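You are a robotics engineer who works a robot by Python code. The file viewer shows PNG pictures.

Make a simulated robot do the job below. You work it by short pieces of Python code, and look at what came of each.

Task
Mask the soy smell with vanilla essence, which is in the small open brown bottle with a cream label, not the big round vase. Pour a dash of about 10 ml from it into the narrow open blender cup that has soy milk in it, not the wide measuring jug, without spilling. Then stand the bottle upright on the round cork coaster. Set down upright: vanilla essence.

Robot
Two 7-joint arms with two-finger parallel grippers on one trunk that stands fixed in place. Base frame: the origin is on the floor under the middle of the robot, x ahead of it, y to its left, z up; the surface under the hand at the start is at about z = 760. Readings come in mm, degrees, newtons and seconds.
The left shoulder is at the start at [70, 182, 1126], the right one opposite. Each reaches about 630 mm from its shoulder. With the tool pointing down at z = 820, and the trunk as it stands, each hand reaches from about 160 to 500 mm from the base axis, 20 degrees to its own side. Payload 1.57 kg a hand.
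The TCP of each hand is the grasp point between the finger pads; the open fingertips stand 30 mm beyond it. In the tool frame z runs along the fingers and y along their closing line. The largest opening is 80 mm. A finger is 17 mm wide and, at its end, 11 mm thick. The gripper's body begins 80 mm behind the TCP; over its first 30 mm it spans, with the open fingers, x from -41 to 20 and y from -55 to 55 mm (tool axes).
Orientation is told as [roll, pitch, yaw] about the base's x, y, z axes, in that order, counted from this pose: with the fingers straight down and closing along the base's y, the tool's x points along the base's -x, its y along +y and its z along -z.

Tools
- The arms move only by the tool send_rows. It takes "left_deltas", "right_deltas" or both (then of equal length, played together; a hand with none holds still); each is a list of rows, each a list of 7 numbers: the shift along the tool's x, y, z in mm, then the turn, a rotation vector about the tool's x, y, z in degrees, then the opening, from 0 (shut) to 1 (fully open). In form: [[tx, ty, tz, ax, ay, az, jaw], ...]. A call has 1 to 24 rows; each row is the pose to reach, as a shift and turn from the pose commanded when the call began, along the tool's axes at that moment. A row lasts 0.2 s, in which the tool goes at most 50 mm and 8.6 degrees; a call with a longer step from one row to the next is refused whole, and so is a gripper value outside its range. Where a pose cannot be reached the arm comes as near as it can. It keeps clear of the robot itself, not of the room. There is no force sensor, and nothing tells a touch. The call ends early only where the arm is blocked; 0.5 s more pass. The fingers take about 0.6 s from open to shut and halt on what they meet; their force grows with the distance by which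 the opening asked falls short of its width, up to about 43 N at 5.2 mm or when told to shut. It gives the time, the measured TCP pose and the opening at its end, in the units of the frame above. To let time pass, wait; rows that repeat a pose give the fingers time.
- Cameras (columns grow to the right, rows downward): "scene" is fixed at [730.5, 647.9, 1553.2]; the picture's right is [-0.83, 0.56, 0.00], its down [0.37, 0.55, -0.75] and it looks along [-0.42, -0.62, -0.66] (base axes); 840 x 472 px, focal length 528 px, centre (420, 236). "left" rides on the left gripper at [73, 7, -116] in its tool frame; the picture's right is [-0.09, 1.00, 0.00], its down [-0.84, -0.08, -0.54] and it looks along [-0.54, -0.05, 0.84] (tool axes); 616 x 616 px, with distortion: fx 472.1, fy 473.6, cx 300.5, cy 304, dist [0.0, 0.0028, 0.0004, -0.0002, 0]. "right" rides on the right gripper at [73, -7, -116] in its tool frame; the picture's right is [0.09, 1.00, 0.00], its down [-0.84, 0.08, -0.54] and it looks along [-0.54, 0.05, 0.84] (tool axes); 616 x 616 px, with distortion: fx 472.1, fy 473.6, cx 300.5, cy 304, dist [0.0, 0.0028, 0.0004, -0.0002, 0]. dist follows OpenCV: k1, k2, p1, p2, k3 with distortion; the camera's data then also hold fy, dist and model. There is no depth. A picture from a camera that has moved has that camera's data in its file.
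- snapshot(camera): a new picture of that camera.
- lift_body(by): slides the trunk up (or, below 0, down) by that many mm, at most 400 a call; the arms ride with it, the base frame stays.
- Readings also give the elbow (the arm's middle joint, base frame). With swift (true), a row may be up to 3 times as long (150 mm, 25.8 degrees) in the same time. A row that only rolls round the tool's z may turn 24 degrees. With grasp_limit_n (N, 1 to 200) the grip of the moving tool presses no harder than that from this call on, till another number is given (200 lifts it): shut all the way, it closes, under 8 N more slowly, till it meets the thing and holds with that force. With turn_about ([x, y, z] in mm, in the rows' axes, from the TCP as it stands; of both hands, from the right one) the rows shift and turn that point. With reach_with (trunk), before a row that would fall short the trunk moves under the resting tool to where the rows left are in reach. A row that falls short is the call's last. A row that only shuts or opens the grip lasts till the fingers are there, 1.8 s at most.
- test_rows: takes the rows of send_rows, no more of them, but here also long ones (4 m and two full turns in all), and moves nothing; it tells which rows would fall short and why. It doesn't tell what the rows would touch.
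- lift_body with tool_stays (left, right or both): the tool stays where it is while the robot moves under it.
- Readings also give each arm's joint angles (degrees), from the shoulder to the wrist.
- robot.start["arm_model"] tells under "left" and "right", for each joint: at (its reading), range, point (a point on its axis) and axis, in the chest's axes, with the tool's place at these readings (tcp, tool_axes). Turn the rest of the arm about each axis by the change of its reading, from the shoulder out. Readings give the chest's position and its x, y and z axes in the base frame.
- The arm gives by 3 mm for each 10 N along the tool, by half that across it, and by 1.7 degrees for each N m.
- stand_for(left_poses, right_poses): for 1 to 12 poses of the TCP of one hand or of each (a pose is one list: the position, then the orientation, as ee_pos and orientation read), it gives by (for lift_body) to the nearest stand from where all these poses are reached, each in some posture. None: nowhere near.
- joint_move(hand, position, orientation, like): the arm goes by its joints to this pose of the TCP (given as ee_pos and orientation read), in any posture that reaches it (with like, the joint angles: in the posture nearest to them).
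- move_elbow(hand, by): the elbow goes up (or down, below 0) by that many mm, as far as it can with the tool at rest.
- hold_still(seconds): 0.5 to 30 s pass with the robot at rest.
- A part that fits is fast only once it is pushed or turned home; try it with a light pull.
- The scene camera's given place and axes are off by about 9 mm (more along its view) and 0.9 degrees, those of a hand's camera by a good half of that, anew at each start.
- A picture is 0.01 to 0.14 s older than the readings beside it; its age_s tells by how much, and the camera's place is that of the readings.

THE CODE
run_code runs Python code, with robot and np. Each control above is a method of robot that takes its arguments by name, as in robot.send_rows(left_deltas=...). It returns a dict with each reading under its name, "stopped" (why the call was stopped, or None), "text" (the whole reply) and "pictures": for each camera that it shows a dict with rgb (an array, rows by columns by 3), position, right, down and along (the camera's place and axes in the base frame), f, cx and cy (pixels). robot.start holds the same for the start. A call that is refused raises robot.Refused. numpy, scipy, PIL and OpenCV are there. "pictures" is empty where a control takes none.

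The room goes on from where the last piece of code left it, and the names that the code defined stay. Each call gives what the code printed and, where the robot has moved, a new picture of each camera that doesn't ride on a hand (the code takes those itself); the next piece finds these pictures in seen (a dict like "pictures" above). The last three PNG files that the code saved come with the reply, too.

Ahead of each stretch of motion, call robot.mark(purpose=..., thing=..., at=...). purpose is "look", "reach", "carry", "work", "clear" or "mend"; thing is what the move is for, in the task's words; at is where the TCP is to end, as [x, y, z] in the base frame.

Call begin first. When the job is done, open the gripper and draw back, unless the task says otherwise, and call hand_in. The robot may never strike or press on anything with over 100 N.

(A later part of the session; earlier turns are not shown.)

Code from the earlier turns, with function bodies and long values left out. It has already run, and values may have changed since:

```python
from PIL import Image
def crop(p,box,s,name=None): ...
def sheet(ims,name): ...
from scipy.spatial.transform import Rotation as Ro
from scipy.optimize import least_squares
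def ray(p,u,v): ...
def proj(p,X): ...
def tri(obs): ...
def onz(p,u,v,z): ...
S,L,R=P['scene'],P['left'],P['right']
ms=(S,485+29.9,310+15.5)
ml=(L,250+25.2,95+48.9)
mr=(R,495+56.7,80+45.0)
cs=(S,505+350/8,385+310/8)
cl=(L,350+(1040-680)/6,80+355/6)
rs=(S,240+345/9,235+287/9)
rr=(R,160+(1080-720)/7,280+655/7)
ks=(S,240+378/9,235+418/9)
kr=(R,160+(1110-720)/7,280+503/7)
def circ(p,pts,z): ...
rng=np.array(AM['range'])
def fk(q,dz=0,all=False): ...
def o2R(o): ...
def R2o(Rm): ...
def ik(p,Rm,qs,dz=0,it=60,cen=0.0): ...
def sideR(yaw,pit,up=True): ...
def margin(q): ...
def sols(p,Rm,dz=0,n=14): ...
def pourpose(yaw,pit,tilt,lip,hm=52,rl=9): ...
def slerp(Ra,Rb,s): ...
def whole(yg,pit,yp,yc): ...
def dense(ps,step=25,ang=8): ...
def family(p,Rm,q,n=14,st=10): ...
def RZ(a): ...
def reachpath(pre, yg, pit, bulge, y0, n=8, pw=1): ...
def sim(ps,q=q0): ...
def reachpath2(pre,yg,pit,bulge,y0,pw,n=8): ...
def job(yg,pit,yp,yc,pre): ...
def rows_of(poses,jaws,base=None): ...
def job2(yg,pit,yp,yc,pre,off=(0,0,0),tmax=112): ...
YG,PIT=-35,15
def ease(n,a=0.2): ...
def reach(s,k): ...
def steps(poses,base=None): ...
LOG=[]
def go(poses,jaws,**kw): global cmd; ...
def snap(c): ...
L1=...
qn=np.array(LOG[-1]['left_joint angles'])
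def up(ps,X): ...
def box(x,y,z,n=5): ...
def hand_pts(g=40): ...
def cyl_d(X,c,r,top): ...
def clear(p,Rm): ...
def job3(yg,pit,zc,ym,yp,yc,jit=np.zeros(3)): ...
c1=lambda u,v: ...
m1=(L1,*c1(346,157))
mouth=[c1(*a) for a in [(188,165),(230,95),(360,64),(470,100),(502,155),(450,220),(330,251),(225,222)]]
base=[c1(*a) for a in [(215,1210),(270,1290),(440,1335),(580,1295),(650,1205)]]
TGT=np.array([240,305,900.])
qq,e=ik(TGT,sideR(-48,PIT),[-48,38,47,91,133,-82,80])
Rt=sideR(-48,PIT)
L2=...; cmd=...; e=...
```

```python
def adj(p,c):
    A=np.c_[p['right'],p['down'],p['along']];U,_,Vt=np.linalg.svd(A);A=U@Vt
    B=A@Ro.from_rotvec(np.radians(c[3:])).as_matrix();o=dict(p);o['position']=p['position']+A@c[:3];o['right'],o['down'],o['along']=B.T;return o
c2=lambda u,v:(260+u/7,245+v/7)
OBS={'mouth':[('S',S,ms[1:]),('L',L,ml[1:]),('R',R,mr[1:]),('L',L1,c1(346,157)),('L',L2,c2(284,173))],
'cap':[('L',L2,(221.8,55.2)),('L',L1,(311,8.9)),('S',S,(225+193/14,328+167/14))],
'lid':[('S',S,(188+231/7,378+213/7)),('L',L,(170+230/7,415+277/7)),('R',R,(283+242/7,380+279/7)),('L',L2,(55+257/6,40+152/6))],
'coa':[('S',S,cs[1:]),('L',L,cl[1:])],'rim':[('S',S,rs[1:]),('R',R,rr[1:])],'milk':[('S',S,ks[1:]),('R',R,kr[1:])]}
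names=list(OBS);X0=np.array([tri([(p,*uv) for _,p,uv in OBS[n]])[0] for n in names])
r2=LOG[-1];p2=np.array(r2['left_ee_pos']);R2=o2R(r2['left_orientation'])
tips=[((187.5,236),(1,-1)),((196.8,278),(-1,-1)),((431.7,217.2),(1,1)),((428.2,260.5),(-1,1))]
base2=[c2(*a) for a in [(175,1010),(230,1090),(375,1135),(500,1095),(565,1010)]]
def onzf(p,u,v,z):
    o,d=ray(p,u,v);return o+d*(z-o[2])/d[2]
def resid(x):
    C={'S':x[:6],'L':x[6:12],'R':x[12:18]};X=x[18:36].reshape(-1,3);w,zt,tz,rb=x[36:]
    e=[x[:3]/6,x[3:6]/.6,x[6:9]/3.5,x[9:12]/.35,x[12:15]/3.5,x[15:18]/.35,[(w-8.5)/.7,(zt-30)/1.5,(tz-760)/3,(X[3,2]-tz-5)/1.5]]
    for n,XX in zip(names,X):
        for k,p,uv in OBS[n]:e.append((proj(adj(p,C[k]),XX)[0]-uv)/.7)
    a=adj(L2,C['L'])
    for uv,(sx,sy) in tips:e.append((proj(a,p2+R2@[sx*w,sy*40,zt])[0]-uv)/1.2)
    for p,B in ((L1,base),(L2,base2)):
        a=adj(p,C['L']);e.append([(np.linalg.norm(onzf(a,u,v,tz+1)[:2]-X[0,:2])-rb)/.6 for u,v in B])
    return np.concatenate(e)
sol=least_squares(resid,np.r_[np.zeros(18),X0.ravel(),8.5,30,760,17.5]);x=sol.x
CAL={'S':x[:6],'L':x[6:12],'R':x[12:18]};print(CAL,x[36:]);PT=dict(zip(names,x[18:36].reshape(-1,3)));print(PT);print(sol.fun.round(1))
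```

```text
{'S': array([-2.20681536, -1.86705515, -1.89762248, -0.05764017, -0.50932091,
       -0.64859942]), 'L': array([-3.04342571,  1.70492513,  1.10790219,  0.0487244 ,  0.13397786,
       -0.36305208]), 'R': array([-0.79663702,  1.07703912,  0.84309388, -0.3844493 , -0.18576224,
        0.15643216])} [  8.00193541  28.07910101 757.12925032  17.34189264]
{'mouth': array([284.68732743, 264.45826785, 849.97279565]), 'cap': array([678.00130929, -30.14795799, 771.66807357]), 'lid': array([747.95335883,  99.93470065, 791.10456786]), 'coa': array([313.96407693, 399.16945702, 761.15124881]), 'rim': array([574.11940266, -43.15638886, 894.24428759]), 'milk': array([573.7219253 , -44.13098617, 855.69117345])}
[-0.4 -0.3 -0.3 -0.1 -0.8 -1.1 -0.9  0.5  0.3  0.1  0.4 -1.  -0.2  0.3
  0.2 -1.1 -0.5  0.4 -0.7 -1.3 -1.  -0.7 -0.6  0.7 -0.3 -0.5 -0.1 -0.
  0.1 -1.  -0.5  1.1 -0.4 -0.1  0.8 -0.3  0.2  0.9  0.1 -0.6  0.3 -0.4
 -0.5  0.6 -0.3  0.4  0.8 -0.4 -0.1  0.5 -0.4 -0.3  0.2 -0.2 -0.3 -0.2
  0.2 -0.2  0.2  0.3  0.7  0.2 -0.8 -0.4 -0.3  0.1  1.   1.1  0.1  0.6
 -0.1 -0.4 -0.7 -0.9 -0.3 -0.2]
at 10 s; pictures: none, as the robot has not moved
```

```python
import cv2
from scipy import ndimage as ni
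TZ=758.;BOT=np.array([284.7,264.5,TZ]);CUP=np.array([573.,-43.,894.]);COA=np.array([314.,399.5,TZ+4])
def cal(p,k):return adj(p,CAL[k])
A1,A2=cal(L1,'L'),cal(L2,'L')
def ringfit(a,pts,r=None,z=None):
    f=lambda v:[np.linalg.norm(onzf(a,u,w,v[0])[:2]-BOT[:2])-(r or v[1]) for u,w in pts]
    s=least_squares(f,[z or 820,15]);return s.x.round(1),s.fun.round(1)
print('mouth',ringfit(A1,mouth,z=850))
print('collar',ringfit(A1,[c1(*a) for a in [(166,370),(200,440),(360,486),(520,440),(560,355),(530,290)]],z=835))
print('label top',ringfit(A1,[c1(*a) for a in [(122,740),(200,825),(380,872),(560,822),(660,722)]],z=805))
print('label top far',ringfit(A1,[c1(*a) for a in [(160,610),(350,510),(560,560)]],r=17.4,z=805))
for r in (15,16,17):print('liquid',r,ringfit(A1,[c1(*a) for a in [(200,765),(290,690),(385,660)]],r=r,z=800),ringfit(A2,[c2(*a) for a in [(150,655),(225,568),(320,530)]],r=r,z=800))
# silhouette of the dark part
rgb=L1['rgb'].astype(float);zs=np.arange(805,851,2.)
prof=[]
for z in zs:
    best=0
    for r in np.arange(6,20,.1):
        t=np.linspace(0,2*np.pi,90);uv=proj(A1,np.c_[BOT[0]+r*np.cos(t),BOT[1]+r*np.sin(t),np.full(90,z)])
        v=np.array([ni.map_coordinates(rgb[...,k],[uv[:,1]-.5,uv[:,0]-.5],order=1) for k in range(3)])
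        out=(v[0]>105)&(v[0]-v[1]>35)
        if out.sum()>3:break
        best=r
    prof.append(round(best,1))
print([(z-TZ,float(p)) for z,p in zip(zs.tolist(),prof)])
for yp in (-30,-36,-42):
  for jit in ([0,0,0],[8,-8,0],[-8,8,10]):
    ps=job3(-45,15,925,-43,yp,-35,np.array(jit))[1:]
    print(yp,jit,robot.test_rows(left_deltas=rows_of(ps,1))['text'][:190])
```

```text
mouth (array([849.9,   9. ]), array([ 0.1,  0.5, -0.1, -0.5, -0.1,  0. ,  0.1, -0.1]))
collar (array([835.1,  11.9]), array([ 0.2, -0.1, -0.3,  0.4, -0.1, -0.2]))
label top (array([809.9,  18.6]), array([ 0.1, -0. ,  0.1, -0.1, -0.1]))
label top far (array([808.2,  15. ]), array([ 0.7,  0.5, -1.4]))
liquid 15 (array([796.3,  15. ]), array([ 0.4, -0.2, -0. ])) (array([796.7,  15. ]), array([-0. , -0.3,  0.2]))
liquid 16 (array([795.2,  15. ]), array([-0. , -0.1,  0.2])) (array([795.3,  15. ]), array([-0.6, -0.2,  0.4]))
liquid 17 (array([794.1,  15. ]), array([-0.4, -0.1,  0.3])) (array([793.8,  15. ]), array([-1. , -0.2,  0.6]))
[(47.0, 17.7), (49.0, 17.7), (51.0, 17.6), (53.0, 17.6), (55.0, 17.5), (57.0, 17.5), (59.0, 17.4), (61.0, 17.0), (63.0, 16.4), (65.0, 15.3), (67.0, 14.2), (69.0, 13.2), (71.0, 12.3), (73.0, 11.9), (75.0, 11.8), (77.0, 11.9), (79.0, 10.8), (81.0, 9.8), (83.0, 9.2), (85.0, 8.9), (87.0, 8.8), (89.0, 8.8), (91.0, 8.8)]
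-30 [0, 0, 0] left hand would fall short: row 7, 14, 15 (row 7: the arm would meet the robot's body; short by 2.0 mm and 5.0 degrees; another posture of the arm reaches the last pose; with reach_with the 
-30 [8, -8, 0] left hand would fall short: row 7, 14, 15 (row 7: the arm would meet the robot's body; short by 5.0 mm and 13.0 degrees; another posture of the arm reaches the last pose; with reach_with the
-30 [-8, 8, 10] left hand would fall short: row 8, 9, 10, 14, 15 (row 8: the arm would meet the robot's body; short by 9.0 mm and 9.0 degrees; another posture of the arm reaches the last pose; with reach_wi
-36 [0, 0, 0] left hand would fall short: row 14, 15 (row 14: the arm is stretched; short by 21.0 mm and 0.0 degrees; another posture of the arm reaches the last pose; with reach_with the robot looks for 
-36 [8, -8, 0] left hand would fall short: row 14, 15 (row 14: the arm is stretched; short by 21.0 mm and 0.0 degrees; another posture of the arm reaches the last pose; with reach_with the robot looks for 
-36 [-8, 8, 10] left hand would fall short: row 14, 15 (row 14: the arm is stretched; short by 20.0 mm and 0.0 degrees; another posture of the arm reaches the last pose; with reach_with the robot looks for 
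-42 [0, 0, 0] left hand would fall short: row 14, 15 (row 14: the arm is stretched; short by 21.0 mm and 0.0 degrees; another posture of the arm reaches the last pose; with reach_with the robot looks for 
-42 [8, -8, 0] left hand would fall short: row 7, 8, 9, 10, 11, 12, 13, 14, 15 (row 7: the arm is stretched; short by 7.0 mm and 16.0 degrees; another posture of the arm reaches the last pose; with reach_w
-42 [-8, 8, 10] left hand would fall short: row 14, 15 (row 14: the arm is stretched; short by 20.0 mm and 0.0 degrees; another posture of the arm reaches the last pose; with reach_with the robot looks for
at 10 s; pictures: scene
```

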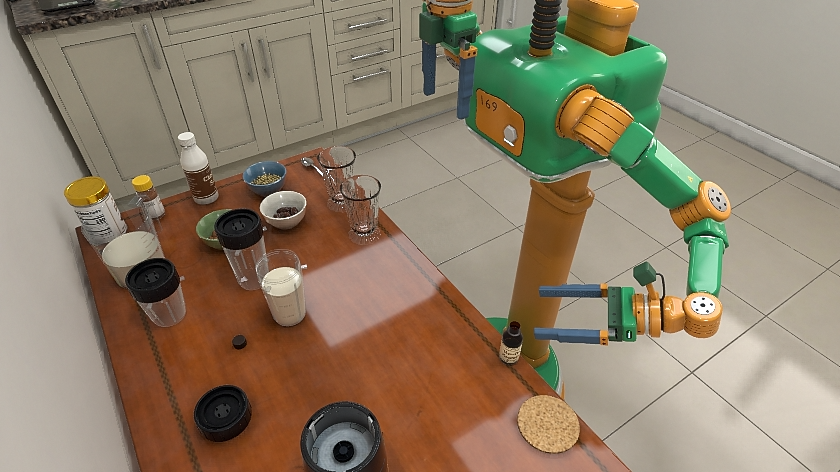

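```python
from scipy.optimize import brentq
def vol_model(wall,bot=2.0,wn=None):
    H=92.;zp=[0,57,61,63,65,68,71,74,77,92];rp=np.array([17.5,17.5,17,16.4,15.2,13.3,11.2,9.5,8.9,8.9])
    z=np.arange(bot+.125,H,.25);r=np.interp(z,zp,rp)-wall;rl=r[-1]
    def V(th):
        t=np.radians(th);d=np.clip((rl-(H-z)/np.tan(t))/r,-1,1)   # liquid where x>d
        return (r*r*(np.arccos(d)-d*np.sqrt(1-d*d))).sum()*.25/1000
    return V,lambda h:(np.pi*r*r*(z<h)).sum()*.25/1000
for wall,lev in ((0.3,36),(1,36.5),(2,37.5)):
    V,Vh=vol_model(wall,max(wall,1)*1.5);v0=Vh(lev);a=brentq(lambda t:V(t)-v0,30,110);b=brentq(lambda t:V(t)-v0+10,30,110)
    print(wall,'cap',round(Vh(92),1),'v0',round(v0,1),'onset',round(a,1),'end',round(b,1),[round(V(t),1) for t in range(70,92,2)])
GH=40.
bt=np.array([np.cos(np.radians(PIT)),0,-np.sin(np.radians(PIT))]);mt=bt*(92-GH)
def rollpose(h,pz,tilt):
    Rb=sideR(h,pz)
    f=lambda ro:(Rb@RZ(ro)@bt)[2]-np.cos(np.radians(tilt))
    return Rb@RZ(brentq(f,0,170) if f(0)>0 else 0)
def lip_of(Rm):
    b=Rm@bt;d=-np.array([0,0,1.])+b*b[2];n=np.linalg.norm(d)
    return Rm@mt+(9*d/n if n>1e-3 else 0)
def ppose(h,pz,tilt,lip):
    Rm=rollpose(h,pz,tilt);return np.array(lip)-lip_of(Rm),Rm
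qn=np.array(LOG[-1]['left_joint angles'])
def job4(yg,h,pz,yc,jit):
    Rg=sideR(yg,PIT);g=BOT+[0,0,GH]
    ps=[(g,Rg),(g+[15,-8,60],Rg),(np.array([440,150,915.]),sideR((yg+h)/2,PIT))]
    pr=[ppose(h,PIT+(pz-PIT)*min(1,t/75),t,CUP+jit+[0,8+max(0,75-t)*.9,16+max(0,75-t)*.9]) for t in (25,55,75,90)]
    ps+=pr+pr[::-1][2:]
    ps+=[(np.array([440,200,910.]),sideR((yc+h)/2,PIT)),(COA+[10,-15,90],sideR(yc,PIT)),(COA+[0,0,GH],sideR(yc,PIT)),(COA+[0,0,100]-sideR(yc,PIT)[:,2]*70,sideR(yc,PIT))]
    return ps
for h,pz in ((-15,15),(-22,15),(-28,15),(-34,15),(-28,28),(-36,28)):
    o=[robot.test_rows(left_deltas=rows_of(job4(-40,h,pz,-10,np.array(j)),1))['text'][10:90] for j in ([0,0,0],[8,-8,0],[-8,8,8])]
    Q,E=sim([tuple(cmd)]+job4(-40,h,pz,-10,np.zeros(3))[:7],qn)
    print(h,pz,Q[-1].round(),round(E),o)
```

```text
0.3 cap 66.8 v0 32.1 onset 81.0 end 85.2 [np.float64(53.5), np.float64(50.9), np.float64(47.5), np.float64(43.5), np.float64(39.0), np.float64(34.3), np.float64(29.6), np.float64(24.9), np.float64(20.3), np.float64(15.9), np.float64(11.7)]
1 cap 61.0 v0 29.9 onset 81.5 end 85.9 [np.float64(50.4), np.float64(48.1), np.float64(45.3), np.float64(41.7), np.float64(37.6), np.float64(33.2), np.float64(28.7), np.float64(24.2), np.float64(19.8), np.float64(15.5), np.float64(11.4)]
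2 cap 52.0 v0 26.0 onset 82.2 end 87.2 [np.float64(44.7), np.float64(43.0), np.float64(40.8), np.float64(37.9), np.float64(34.4), np.float64(30.6), np.float64(26.5), np.float64(22.5), np.float64(18.4), np.float64(14.5), np.float64(10.8)]
-15 15 [ 42.   0. -40.  61. -18. -27. 130.] 0 ['is in reach', 'is in reach', 'is in reach']
-22 15 [ 47.   5. -47.  56.  -2. -19. 125.] 0 ['is in reach', 'is in reach', 'is in reach']
-28 15 [ 53.   8. -56.  50.  20. -11. 112.] 0 ['is in reach', 'is in reach', 'is in reach']
-34 15 [ 54.   4. -47.  40.  85. -13.  38.] 0 ['is in reach', 'is in reach', 'is in reach']
-28 28 [ 63.   7. -64.  48.  42. -27.  98.] 0 ['is in reach', 'is in reach', 'is in reach']
-36 28 [ 65.   2. -53.  32.  72. -27.  54.] 0 ['is in reach', 'would fall short: row 7 (row 7: the arm is stretched; short by 11.0 mm and 12.0 ', 'is in reach']
at 10 s; pictures: scene
```

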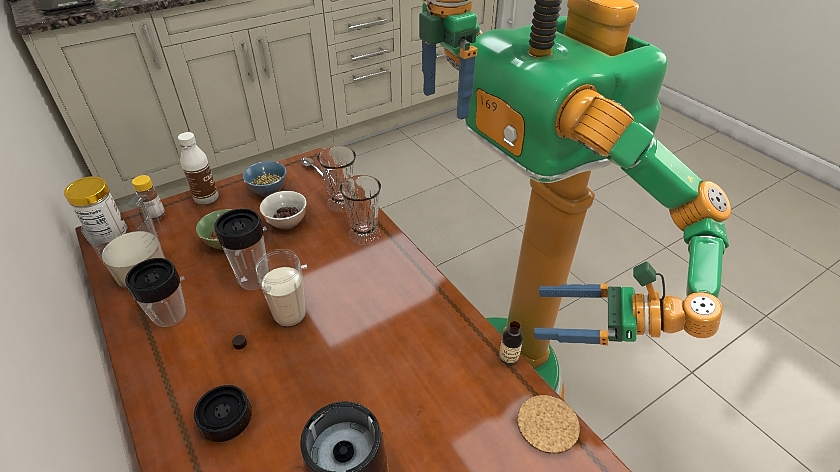

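```python
from scipy.interpolate import CubicSpline
def bez(pts,s):
    pts=[np.array(p,float) for p in pts]
    while len(pts)>1:pts=[a+(b-a)*s for a,b in zip(pts[:-1],pts[1:])]
    return pts[0]
Rg=sideR(-40,PIT);G=BOT+[0,0,GH]
way=[(bez([cmd[0],[250,295,815],G],s),slerp(cmd[1],Rg,s)) for s in ease(10,.3)]
print(steps(way).max(0),np.min([clear(*w) for w in way],0))
t=robot.test_rows(left_deltas=rows_of(way,1));print(t['text'])
if 'every row' in t['text']:
    robot.mark(purpose='reach',thing='vanilla essence bottle',at=G.tolist())
    r=go(way,np.linspace(1,.75,10))
    L3=snap('left');A3=cal(L3,'L');im=L3['rgb'].copy()
    def ring(a,c,r,z,n=60):
        t=np.linspace(0,2*np.pi,n);return proj(a,np.c_[c[0]+r*np.cos(t),c[1]+r*np.sin(t),np.full(n,z)])
    im=cv2.resize(im,None,fx=2,fy=2,interpolation=cv2.INTER_CUBIC)
    for rr_,z in ((9,850),(11.9,835),(17.6,809),(17.4,759)):
        for u,v in ring(A3,BOT,rr_,z,40):cv2.circle(im,(int(2*u),int(2*v)),1,(0,255,0),-1)
    Image.fromarray(im).save('left.png')
```

```text
[18.71331369  1.01265823] [21.24462506 14.10672632]
every row is in reach
t 13.0 stopped None pos [283.5 265.6 797.5] err [-1.2  1.1 -0.5] [-0.26  0.09 -0.17] gap 59.9 q [-31.1, 26.0, 27.9, 79.8, 121.9, -68.4, 69.4] elbow [-12.0, 287.6, 953.3] chest [2.5, 2.9, 1126.7]
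at 13 s; pictures: scene, left.png
```

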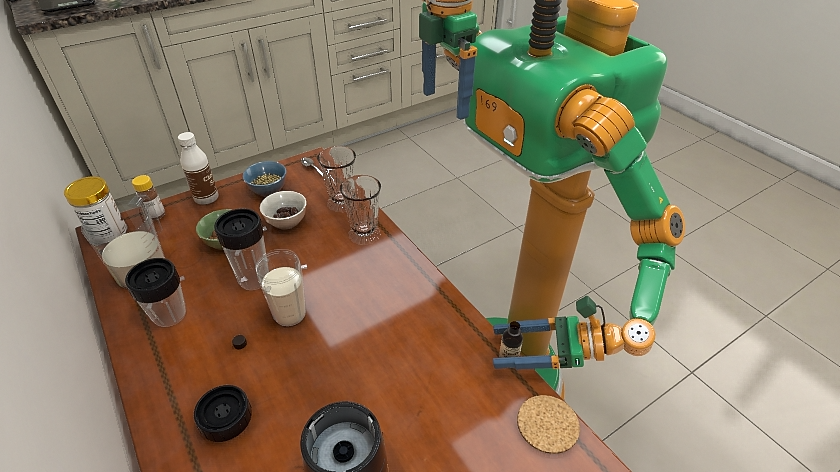

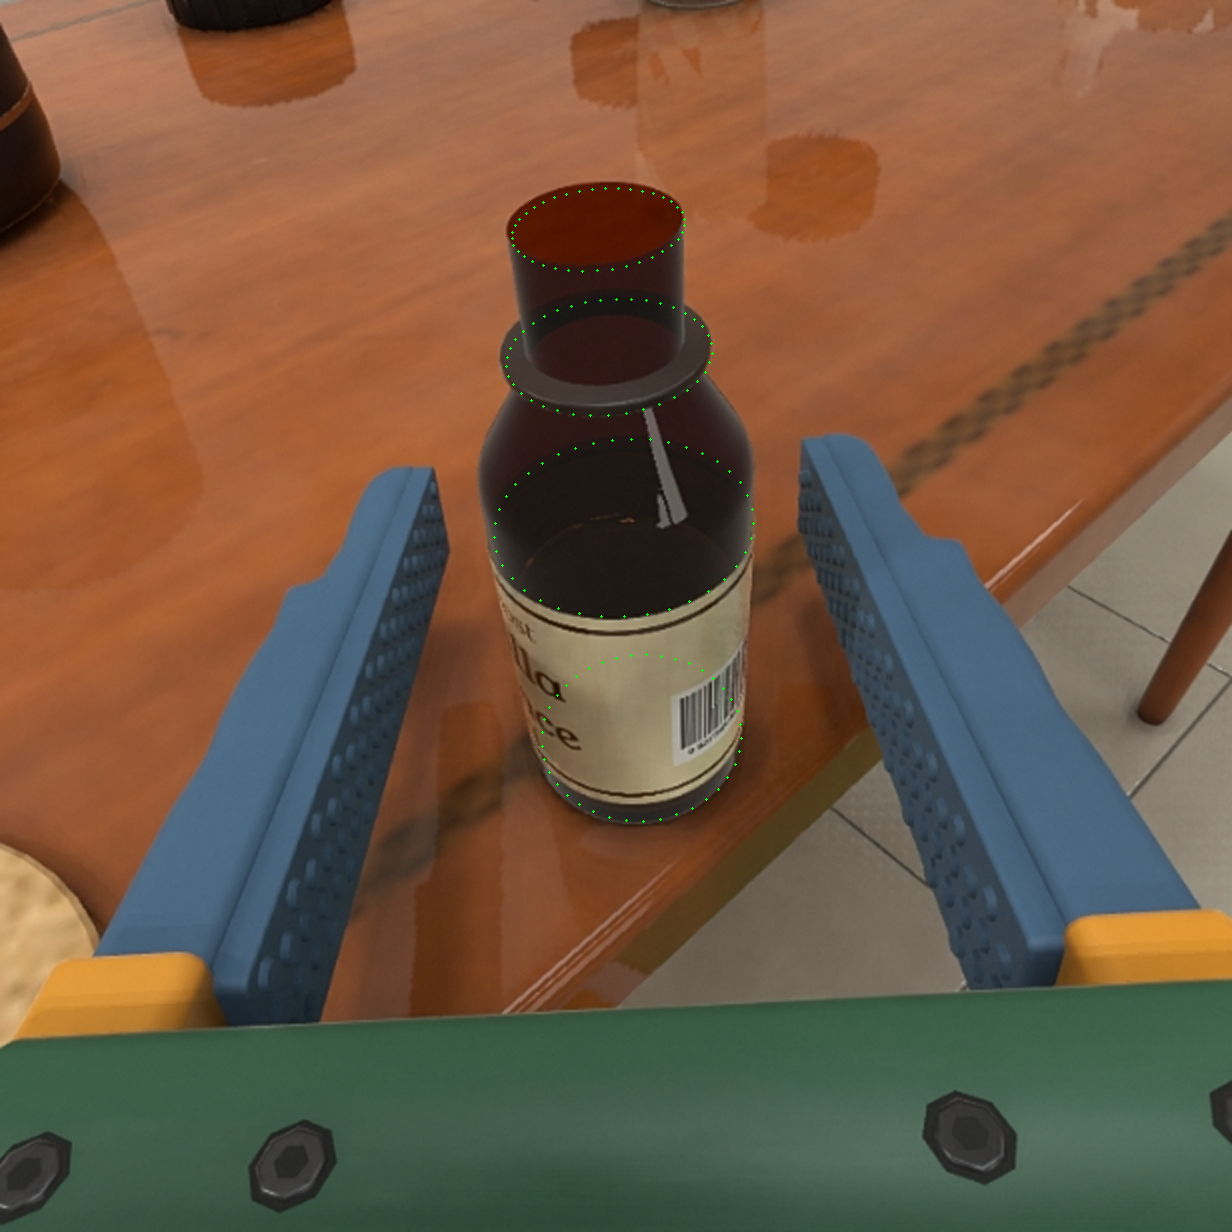

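```python
r=go([tuple(cmd)],0,grasp_limit_n=20)
L4=snap('left');S4=snap('scene');R4=snap('right')
pg=np.array(r['left_ee_pos']);Rgm=o2R(r['left_orientation'])
sheet([crop(L3,(220,80,400,420),4),crop(L4,(220,80,400,420),4)],'a.png')
```

```text
t 14.8 stopped None pos [283.7 265.5 797.9] err [-1.   1.  -0.1] [-0.08  0.07 -0.09] gap 34.3 q [-31.1, 26.0, 27.9, 79.9, 121.7, -68.3, 69.4] elbow [-12.0, 287.6, 953.3] chest [0.3, 2.1, 1125.8]
at 15 s; pictures: scene, a.png
```

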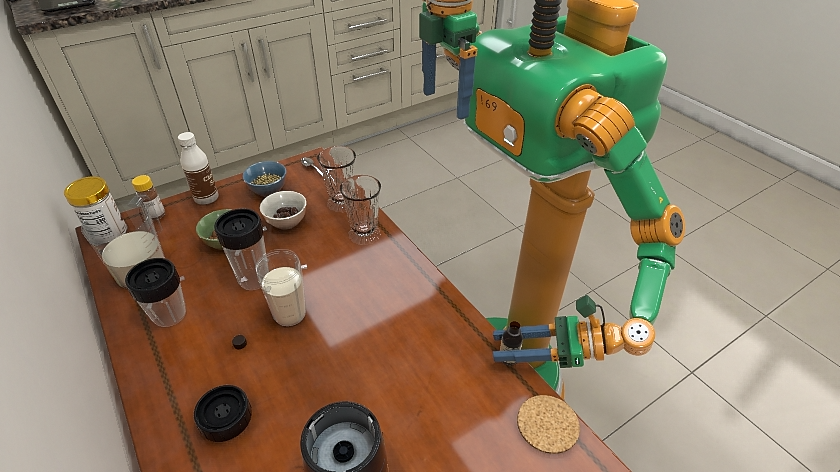

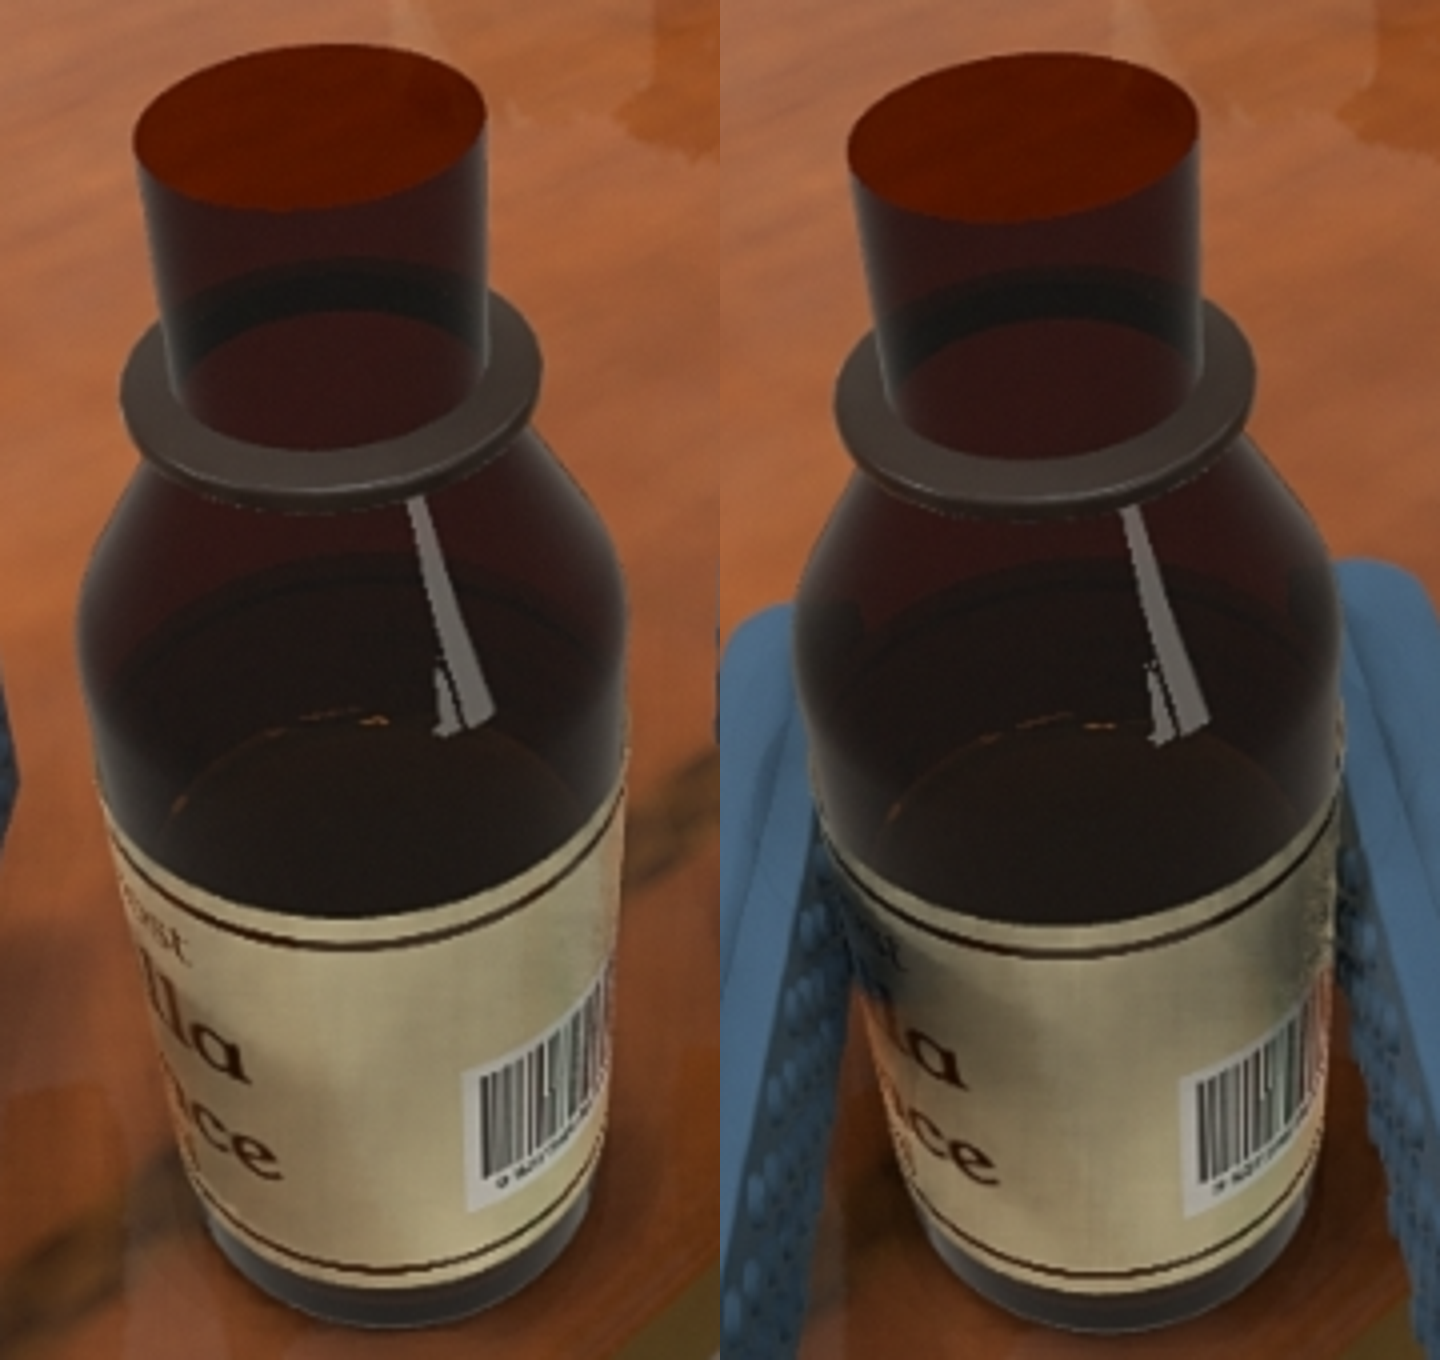

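```python
bt=Rgm.T@np.array([0,0,1.]);mt=Rgm.T@(np.array([BOT[0]-.3,BOT[1]+.4,850.3])-pg);print(bt,mt)
e1=np.cross(bt,[0,1,0]);e1/=np.linalg.norm(e1);e2=np.cross(bt,e1)
tt=np.linspace(0,2*np.pi,24,endpoint=False)
BP=np.concatenate([mt-bt*(92-z)+r*(np.outer(np.cos(tt),e1)+np.outer(np.sin(tt),e2)) for z,r in [(z,17.6) for z in range(0,62,5)]+[(66,15),(72,12),(77,12),(85,9),(92,9)]])
HB=np.r_[hand_pts(17.2),BP]
OBST={'cup':(CUP,46,895),'tall':(np.array([597,-158.]),46,935),'blender':(np.array([628,303.]),62,900),'glass':(np.array([333,-163.]),48,905)}
def clr(p,Rm):
    X=HB@Rm.T+p;return [round(cyl_d(X,*o)) for o in OBST.values()]
camR=np.c_[A3['right'],A3['down'],A3['along']];r3=LOG[-2];R3=o2R(r3['left_orientation']);camRt=R3.T@camR;campt=R3.T@(A3['position']-np.array(r3['left_ee_pos']))
def cam_at(p,Rm):
    o=dict(A3);o['position']=p+Rm@campt;o['right'],o['down'],o['along']=(Rm@camRt).T;return o
def plan_pose(t,h=-22,pz=22,dz=22,off=8,C=None):
    C=CUP if C is None else C
    b=rollpose(h,pz,84)@bt;d=-b[:2]/np.linalg.norm(b[:2]);k=max(0,76-t)
    return ppose(h,PIT+(pz-PIT)*min(1,t/70),t,C+np.r_[d*(off+k*.8),dz+k*.75])
for h,pz in ((-22,15),(-22,24),(-18,28)):
    for t in (40,60,76,86):
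        p,Rm=plan_pose(t,h,pz);a=cam_at(p,Rm);m=ring(a,CUP,37,856)
        print(h,pz,t,p.round(),clr(p,Rm),'milk u',m[:,0].min().round(),m[:,0].max().round(),'v',m[:,1].min().round(),m[:,1].max().round(),'lip',proj(a,p+lip_of(Rm)).round())
```

```text
[ 0.96592583  0.00180688 -0.25881274] [ 50.85310314   0.10296626 -12.67127849]
-22 15 40 [613.  23. 909.] [1, 98, 138, 179] milk u 516.0 869.0 v 116.0 363.0 lip [[341. 110.]]
-22 15 60 [610.  17. 910.] [-3, 84, 160, 147] milk u 510.0 869.0 v -37.0 288.0 lip [[341. 109.]]
-22 15 76 [607.   8. 912.] [-4, 72, 181, 126] milk u 487.0 798.0 v -126.0 251.0 lip [[340. 108.]]
-22 15 86 [608.   7. 922.] [1, 71, 179, 127] milk u 498.0 814.0 v -218.0 205.0 lip [[339. 107.]]
-22 24 40 [609.  25. 909.] [2, 98, 140, 184] milk u 502.0 828.0 v 99.0 339.0 lip [[340. 107.]]
-22 24 60 [607.  19. 910.] [-1, 84, 164, 155] milk u 485.0 813.0 v -50.0 260.0 lip [[339. 106.]]
-22 24 76 [605.   9. 912.] [-2, 73, 183, 134] milk u 455.0 749.0 v -131.0 223.0 lip [[337. 105.]]
-22 24 86 [609.   6. 922.] [3, 71, 177, 133] milk u 459.0 761.0 v -215.0 179.0 lip [[337. 104.]]
-18 28 40 [602.  28. 909.] [3, 100, 145, 177] milk u 495.0 810.0 v 92.0 330.0 lip [[339. 106.]]
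-18 28 60 [601.  22. 910.] [0, 86, 169, 153] milk u 473.0 789.0 v -54.0 249.0 lip [[337. 105.]]
-18 28 76 [601.  11. 912.] [0, 74, 188, 132] milk u 440.0 728.0 v -133.0 213.0 lip [[336. 104.]]
-18 28 86 [605.   9. 922.] [4, 72, 182, 130] milk u 441.0 737.0 v -214.0 169.0 lip [[335. 103.]]
at 15 s; pictures: none, as the robot has not moved
```

```python
H_,PZ=-21,24
def plan_pose(t,h=H_,pz=PZ,dz=30,off=11,C=None):
    C=CUP if C is None else C
    b=rollpose(h,pz,84)@bt;d=-b[:2]/np.linalg.norm(b[:2]);k=max(0,78-t)
    return ppose(h,PIT+(pz-PIT)*min(1,t/60),t,C+np.r_[d*(off+k*.8),dz+k*.9])
pe,Re=plan_pose(60)
sm=lambda x:np.clip(x,0,1)**2*(3-2*np.clip(x,0,1))
ro60=np.degrees(Ro.from_matrix(sideR(H_,PZ).T@Re).as_rotvec())[2]
def carry(s):
    p=bez([G,G+[5,-3,120],[480,130,935],pe],s)
    return p,sideR(-40+(H_+40)*sm((s-.05)/.7),PIT+(PZ-PIT)*sm((s-.3)/.7))@RZ(ro60*sm((s-.3)/.7))
way=[carry(s) for s in ease(24,.25)]
print(pe,ro60,steps(way).max(0),np.min([clr(*w) for w in way],0),[clr(*plan_pose(t))[0] for t in (60,70,78,82,86,90)])
t=robot.test_rows(left_deltas=rows_of(way,0));print(t['text'])
t2=robot.test_rows(left_deltas=rows_of([carry(s) for s in ease(18,.25)]+[plan_pose(t) for t in (70,78,84,92)],0));print(t2['text'])
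Q,E=sim([tuple(cmd)]+way+[plan_pose(t) for t in (70,78,86)],np.array(LOG[-1]['left_joint angles']));print(Q[::3].round(),E)
if 'every row' in t['text'] and 'every row' in t2['text'] and min(np.min([clr(*w) for w in way],0))>6:
    robot.mark(purpose='carry',thing='vanilla essence bottle to the blender cup',at=pe.tolist())
    r=go(way,0)
    L5=snap('left');R5=snap('right');S5=snap('scene');im=cv2.resize(L5['rgb'],None,fx=2,fy=2,interpolation=cv2.INTER_CUBIC);A5=cal(L5,'L')
    for rr_,z in ((41,894),(37,856)):
        for u,v in ring(A5,CUP,rr_,z,60):cv2.circle(im,(int(2*u),int(2*v)),2,(0,255,0),-1)
    Image.fromarray(im).save('left.png');Image.fromarray(R5['rgb']).save('right.png')
```

```text
[607.86133528  23.57220745 922.06532915] 63.320384259380695 [27.56147911  6.69209573] [  8  89 132 165] [8, 4, 2, 5, 9, 12]
every row is in reach
every row is in reach
[[-31.  26.  28.  79. 122. -69.  69.]
 [-34.  27.  30.  87. 122. -66.  74.]
 [-38.  28.  30. 102. 119. -57.  86.]
 [-37.  31.  24. 117. 107. -38. 105.]
 [-24.  37.   6. 125.  60. -27. 144.]
 [  1.  24.  -8. 120.  29. -44. 146.]
 [ 23.  17. -23. 101.  18. -47. 137.]
 [ 40.   8. -31.  75.  15. -41. 129.]
 [ 47.   2. -33.  59.  15. -34. 127.]
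 [ 50.   3. -41.  57.  14. -33. 117.]] 0.04483681666722652
t 20.3 stopped None pos [609.   23.2 922.1] err [ 1.1 -0.4  0. ] [-0.1  -0.06 -0.02] gap 34.3 q [46.1, -0.1, -29.0, 60.1, 13.8, -35.6, 124.1] elbow [241.6, 173.3, 987.2] chest [3.4, 1.3, 1125.1]
at 20 s; pictures: scene, left.png, right.png
```

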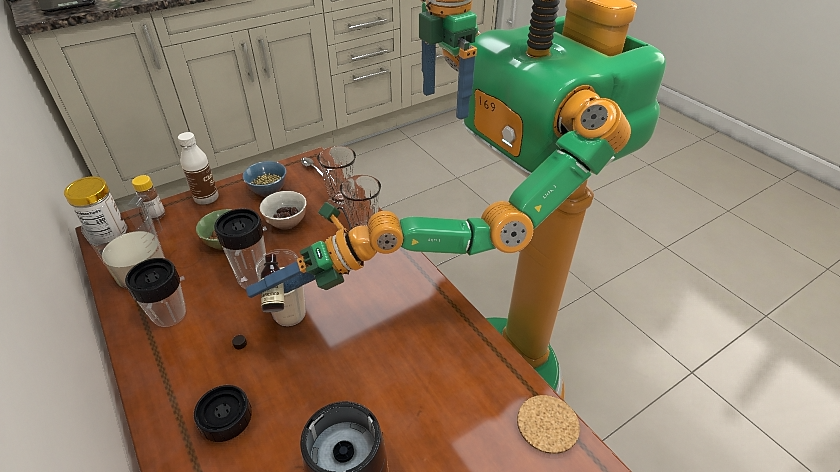

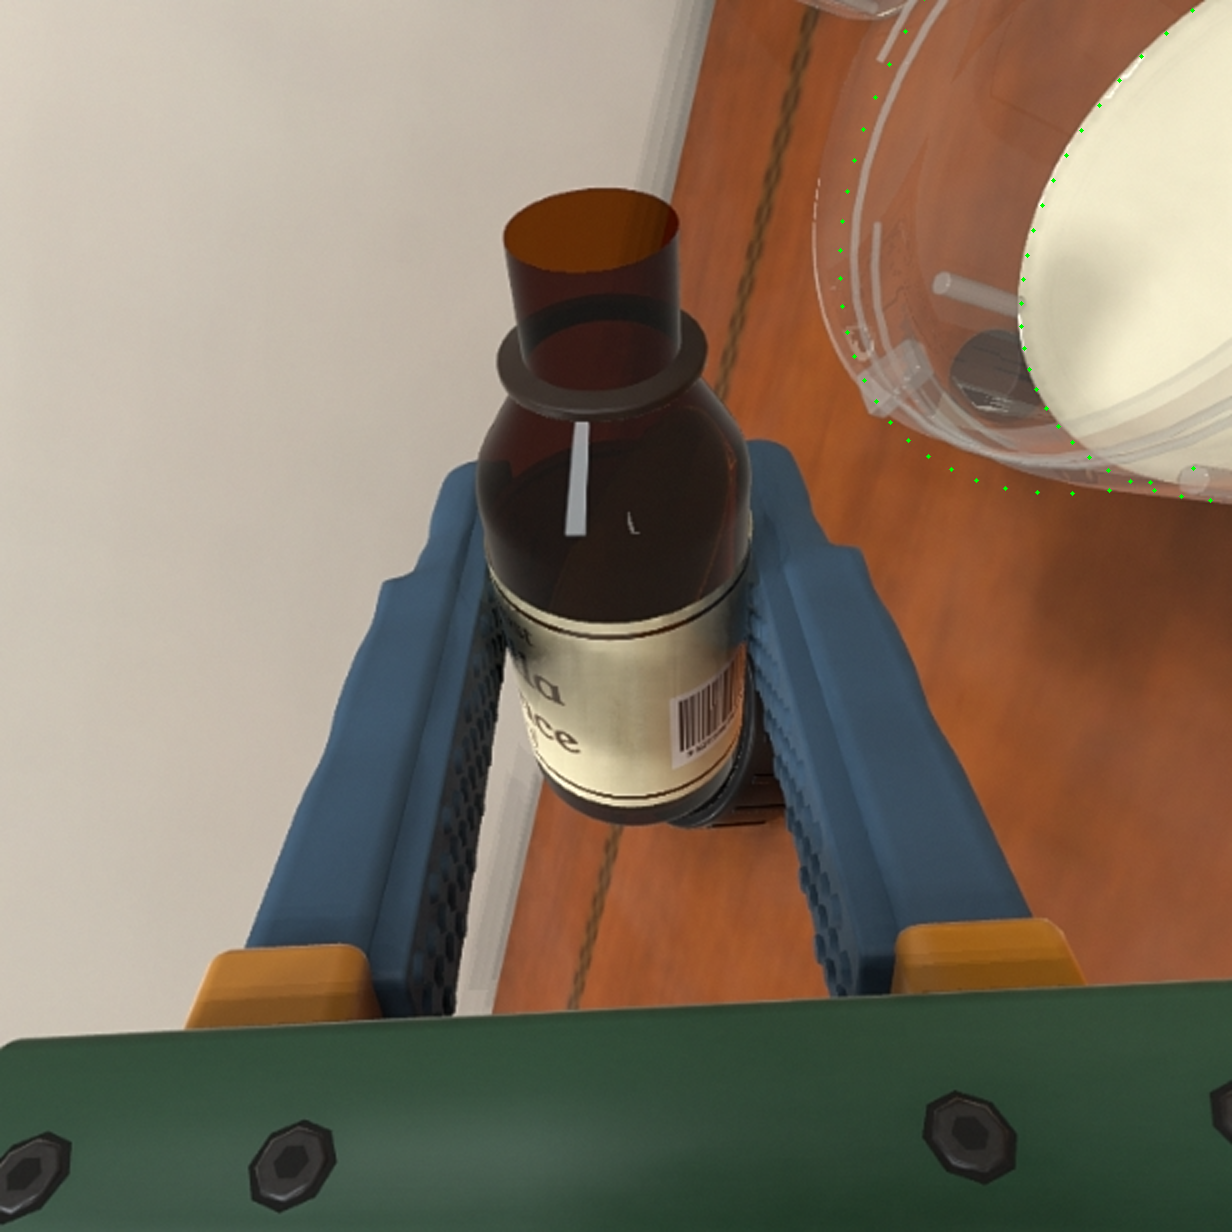

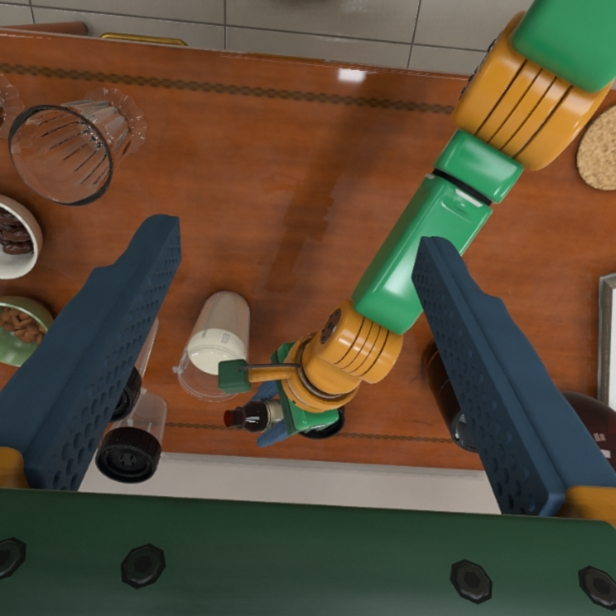

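```python
def milk_edge(p,box,thr=None,n=70):
    x0,y0,x1,y1=box;g=p['rgb'][y0:y1,x0:x1,1].astype(np.float32)
    g=cv2.resize(g,None,fx=4,fy=4,interpolation=cv2.INTER_CUBIC)
    m=(g>thr).astype('uint8');m=cv2.morphologyEx(m,cv2.MORPH_OPEN,np.ones((9,9),'uint8'))
    c=max(cv2.findContours(m,cv2.RETR_EXTERNAL,cv2.CHAIN_APPROX_NONE)[0],key=len)[:,0].astype(float)
    c=c[(c[:,0]>3)&(c[:,1]>3)&(c[:,0]<m.shape[1]-4)&(c[:,1]<m.shape[0]-4)]
    c=(c+.5)/4+[x0,y0];return c[::max(1,len(c)//n)]
print(L5['rgb'][120,505:525,1],R4['rgb'][324:335,216,1],R4['rgb'][370:380,216,1],S4['rgb'][262:272,284,1],S4['rgb'][291:301,280,1])
eL=milk_edge(L5,(495,0,616,200),165);eR=milk_edge(R4,(180,320,255,385),150);eS=milk_edge(S4,(258,262,306,300),185)
views=[(cal(L5,'L'),eL,1),(cal(R4,'R'),eR,.6),(cal(S4,'S'),eS,.4)]
f=lambda v:np.concatenate([[w*(np.linalg.norm(onzf(a,u,q,v[2])[:2]-v[:2])-v[3]) for u,q in e] for a,e,w in views])
s=least_squares(f,[573,-43,856,37],loss='soft_l1',f_scale=.3);print('milk',s.x,np.median(abs(s.fun)));MILK=s.x
print('right alone',circ(cal(R4,'R'),eR,s.x[2])[0],'scene alone',circ(cal(S4,'S'),eS,s.x[2])[0])
rimL=[(u/2,v/2) for u,v in [(813,260),(819,180),(825,320),(852,380),(842,85),(872,20)]]
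rimR=[(160+(u-720)/7,280+v/7) for u,v in [(838,640),(900,770),(1090,852),(1260,780),(1320,640),(1240,510),(1080,455),(920,500)]]
f=lambda v:np.concatenate([[np.linalg.norm(onzf(a,u,q,v[0])[:2]-MILK[:2])-v[1] for u,q in e] for a,e in [(cal(L5,'L'),rimL),(cal(R,'R'),rimR)]])
s=least_squares(f,[895,41]);print('rim',s.x,s.fun.round(1))
sheet([crop(L5,(390,0,616,260),4),crop(R5,(165,280,290,450),6)],'a.png')
```

```text
[ 91  91  90  92  93  92  89  96 178 218 220 220 223 226 229 229 226 225
 223 222] [118 118 117 116 126 158 174 175 177 179 179] [205 205 208 205 178 112  74  71  75  76] [ 69  71  74  74  54 215 220 215 217 218] [201 198 196 201 204 119 122 129 127 125]
milk [574.65260157 -43.19833348 857.54223945  34.68345957] 0.33106589033850964
right alone [574.  -43.3  34.5] scene alone [571.6 -49.9  26.4]
rim [897.09515116  41.20701117] [ 0.9  1.4 -0.4 -1.3  2.5  2.3 -2.6 -2.2 -0.1 -4.2 -1.1  2.5  2.7 -0.5]
at 20 s; pictures: a.png
```

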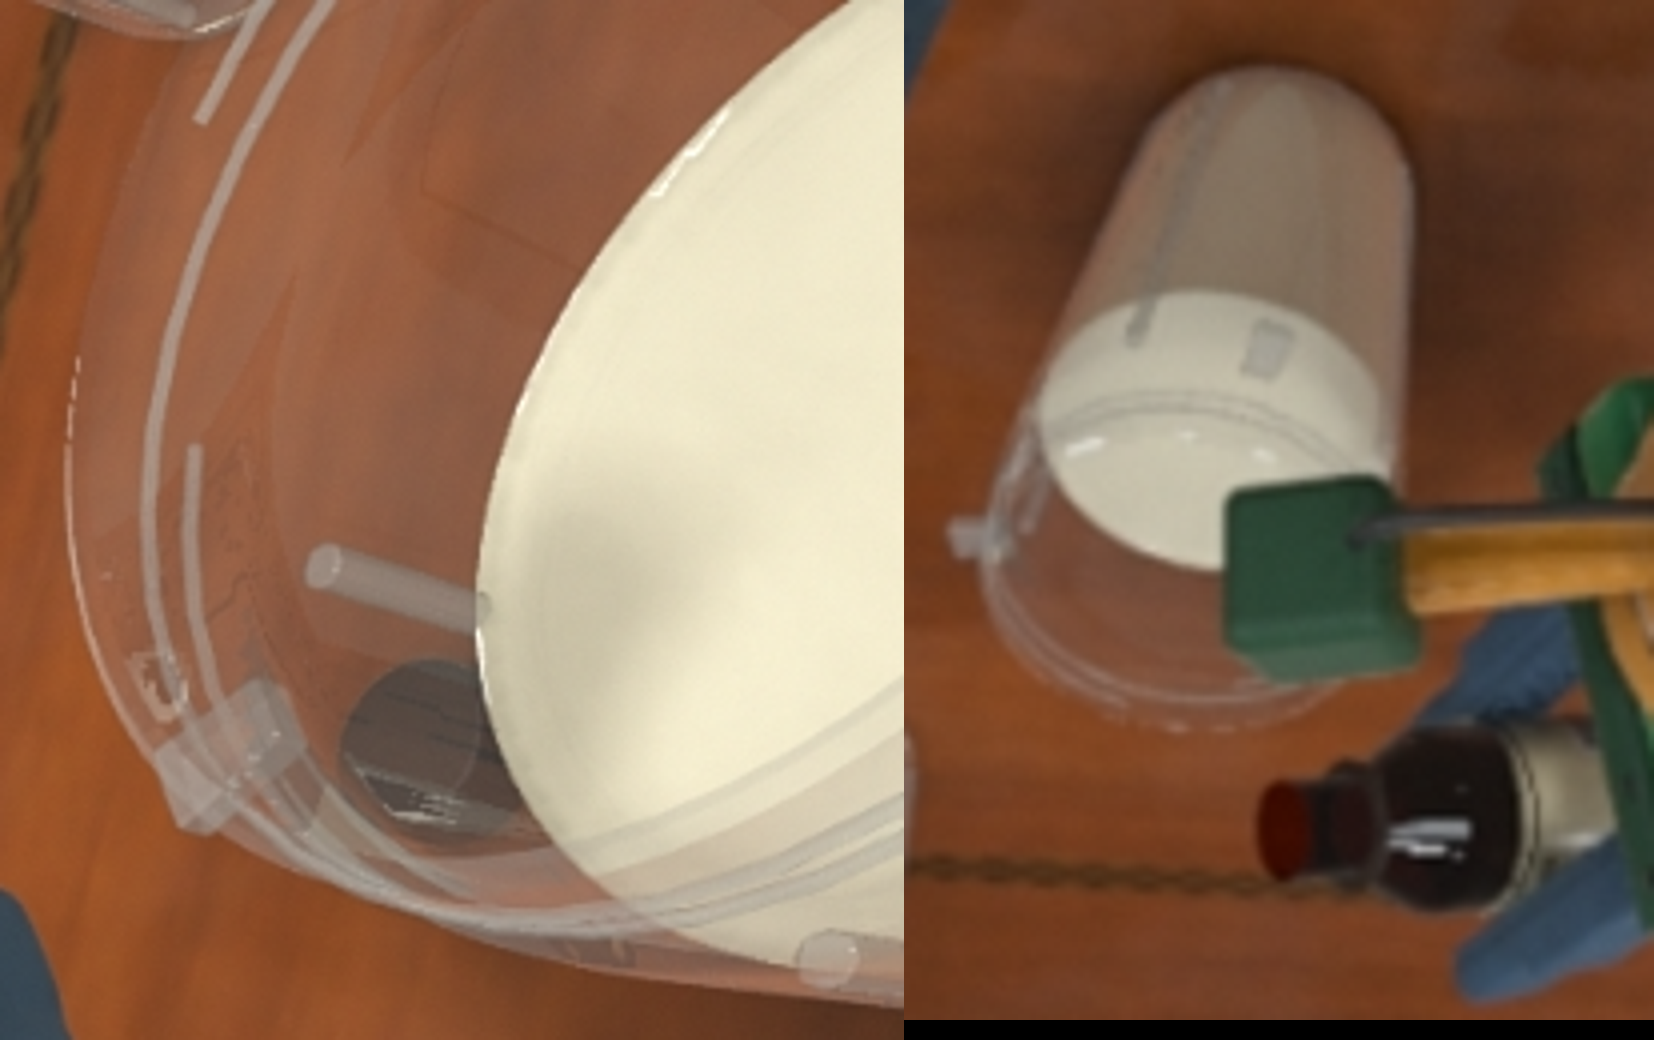

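```python
CUP=np.array([574.6,-43.2,897.5]);OBST['cup']=(CUP,44,898)
def subedge(p,cols,v0,v1):
    g=p['rgb'].astype(float).mean(2);g=ni.gaussian_filter(g,(.7,.7));out=[]
    for u in cols:
        d=np.diff(g[v0:v1,u]);k=int(np.argmax(d[2:-2]))+2;w=np.clip(d[k-2:k+3],0,None)
        out.append(v0+1+(w*np.arange(k-2,k+3)).sum()/w.sum())
    return np.array(out)
def shift(pa,pb,box):
    x0,y0,x1,y1=box;a,b=[ni.gaussian_filter(p['rgb'].astype(np.float32).mean(2),1)[y0:y1,x0:x1].copy() for p in (pa,pb)]
    _,Wm=cv2.findTransformECC(a,b,np.eye(2,3,dtype=np.float32),cv2.MOTION_TRANSLATION,(3,40,1e-6),None,1);return Wm[:,2]
AR=cal(R5,'R');d=AR['position'][:2]-MILK[:2];d/=np.linalg.norm(d)
pa=proj(AR,np.r_[MILK[:2]+d*34.7,857.5])[0];pb=proj(AR,np.r_[MILK[:2]+d*(34.7+.06),858.5])[0];KR=(pb-pa)[1];print(pa,pb-pa)
AREA=np.pi*34.8**2/1000
cols=range(209,227);E0=subedge(R5,cols,322,339)
def gaugeR(p):
    sh=shift(R5,p,(185,280,262,322));dv=np.mean(subedge(p,cols,322,339)-E0)-sh[1]
    return dv/KR*AREA,sh
print([gaugeR(p) for p in (R,R4,R5,snap('right'))])
def tilt_of(r):return np.degrees(np.arccos((o2R(r['left_orientation'])@bt)[2]))
p60=cmd[0].copy();dd=p60-plan_pose(60,dz=29)[0]
way=[(plan_pose(60+19*s,dz=29)[0]+dd*(1-s),plan_pose(60+19*s)[1]) for s in ease(8,.35)]
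print(steps(way).max(0),[clr(*w)[0] for w in way])
t=robot.test_rows(left_deltas=rows_of(way+[plan_pose(t,dz=29) for t in (84,88,92)],0));print(t['text'])
if 'every row' in t['text']:
    robot.mark(purpose='work',thing='pour vanilla essence into the blender cup',at=plan_pose(86,dz=29)[0].tolist())
    r=go(way,0);print('tilt',tilt_of(r))
    L6=snap('left');R6=snap('right');print(gaugeR(R6))
    Image.fromarray(L6['rgb']).resize((1232,1232),Image.BICUBIC).save('left.png');crop(R6,(165,280,290,450),6,'a.png')
```

```text
[221.28124251 330.99582469] [-0.11098819  0.4704191 ]
[(np.float64(0.37310856333079595), array([-0.7440873 ,  0.04720081], dtype=float32)), (np.float64(-0.5923440047125359), array([-0.04383482,  0.42073616], dtype=float32)), (np.float64(5.974471948669032e-07), array([-1.8837882e-09, -7.3871362e-08], dtype=float32)), (np.float64(0.13773303456868136), array([-0.02103966,  0.00353037], dtype=float32))]
[2.4899235  3.50012838] [7, 6, 6, 5, 5, 4, 4, 5]
every row is in reach
t 22.4 stopped None pos [608.6  10.  924.7] err [-0.3 -1.1 -1. ] [-0.12  0.03  0.09] gap 34.3 q [49.5, 1.1, -36.9, 58.6, 12.6, -35.2, 112.6] elbow [248.3, 172.7, 995.0] chest [3.5, 1.0, 1125.1]
tilt 78.88317545394257
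(np.float64(-8.68177579082567), array([ 0.09078017, -0.0676126 ], dtype=float32))
at 22 s; pictures: scene, left.png, a.png
```

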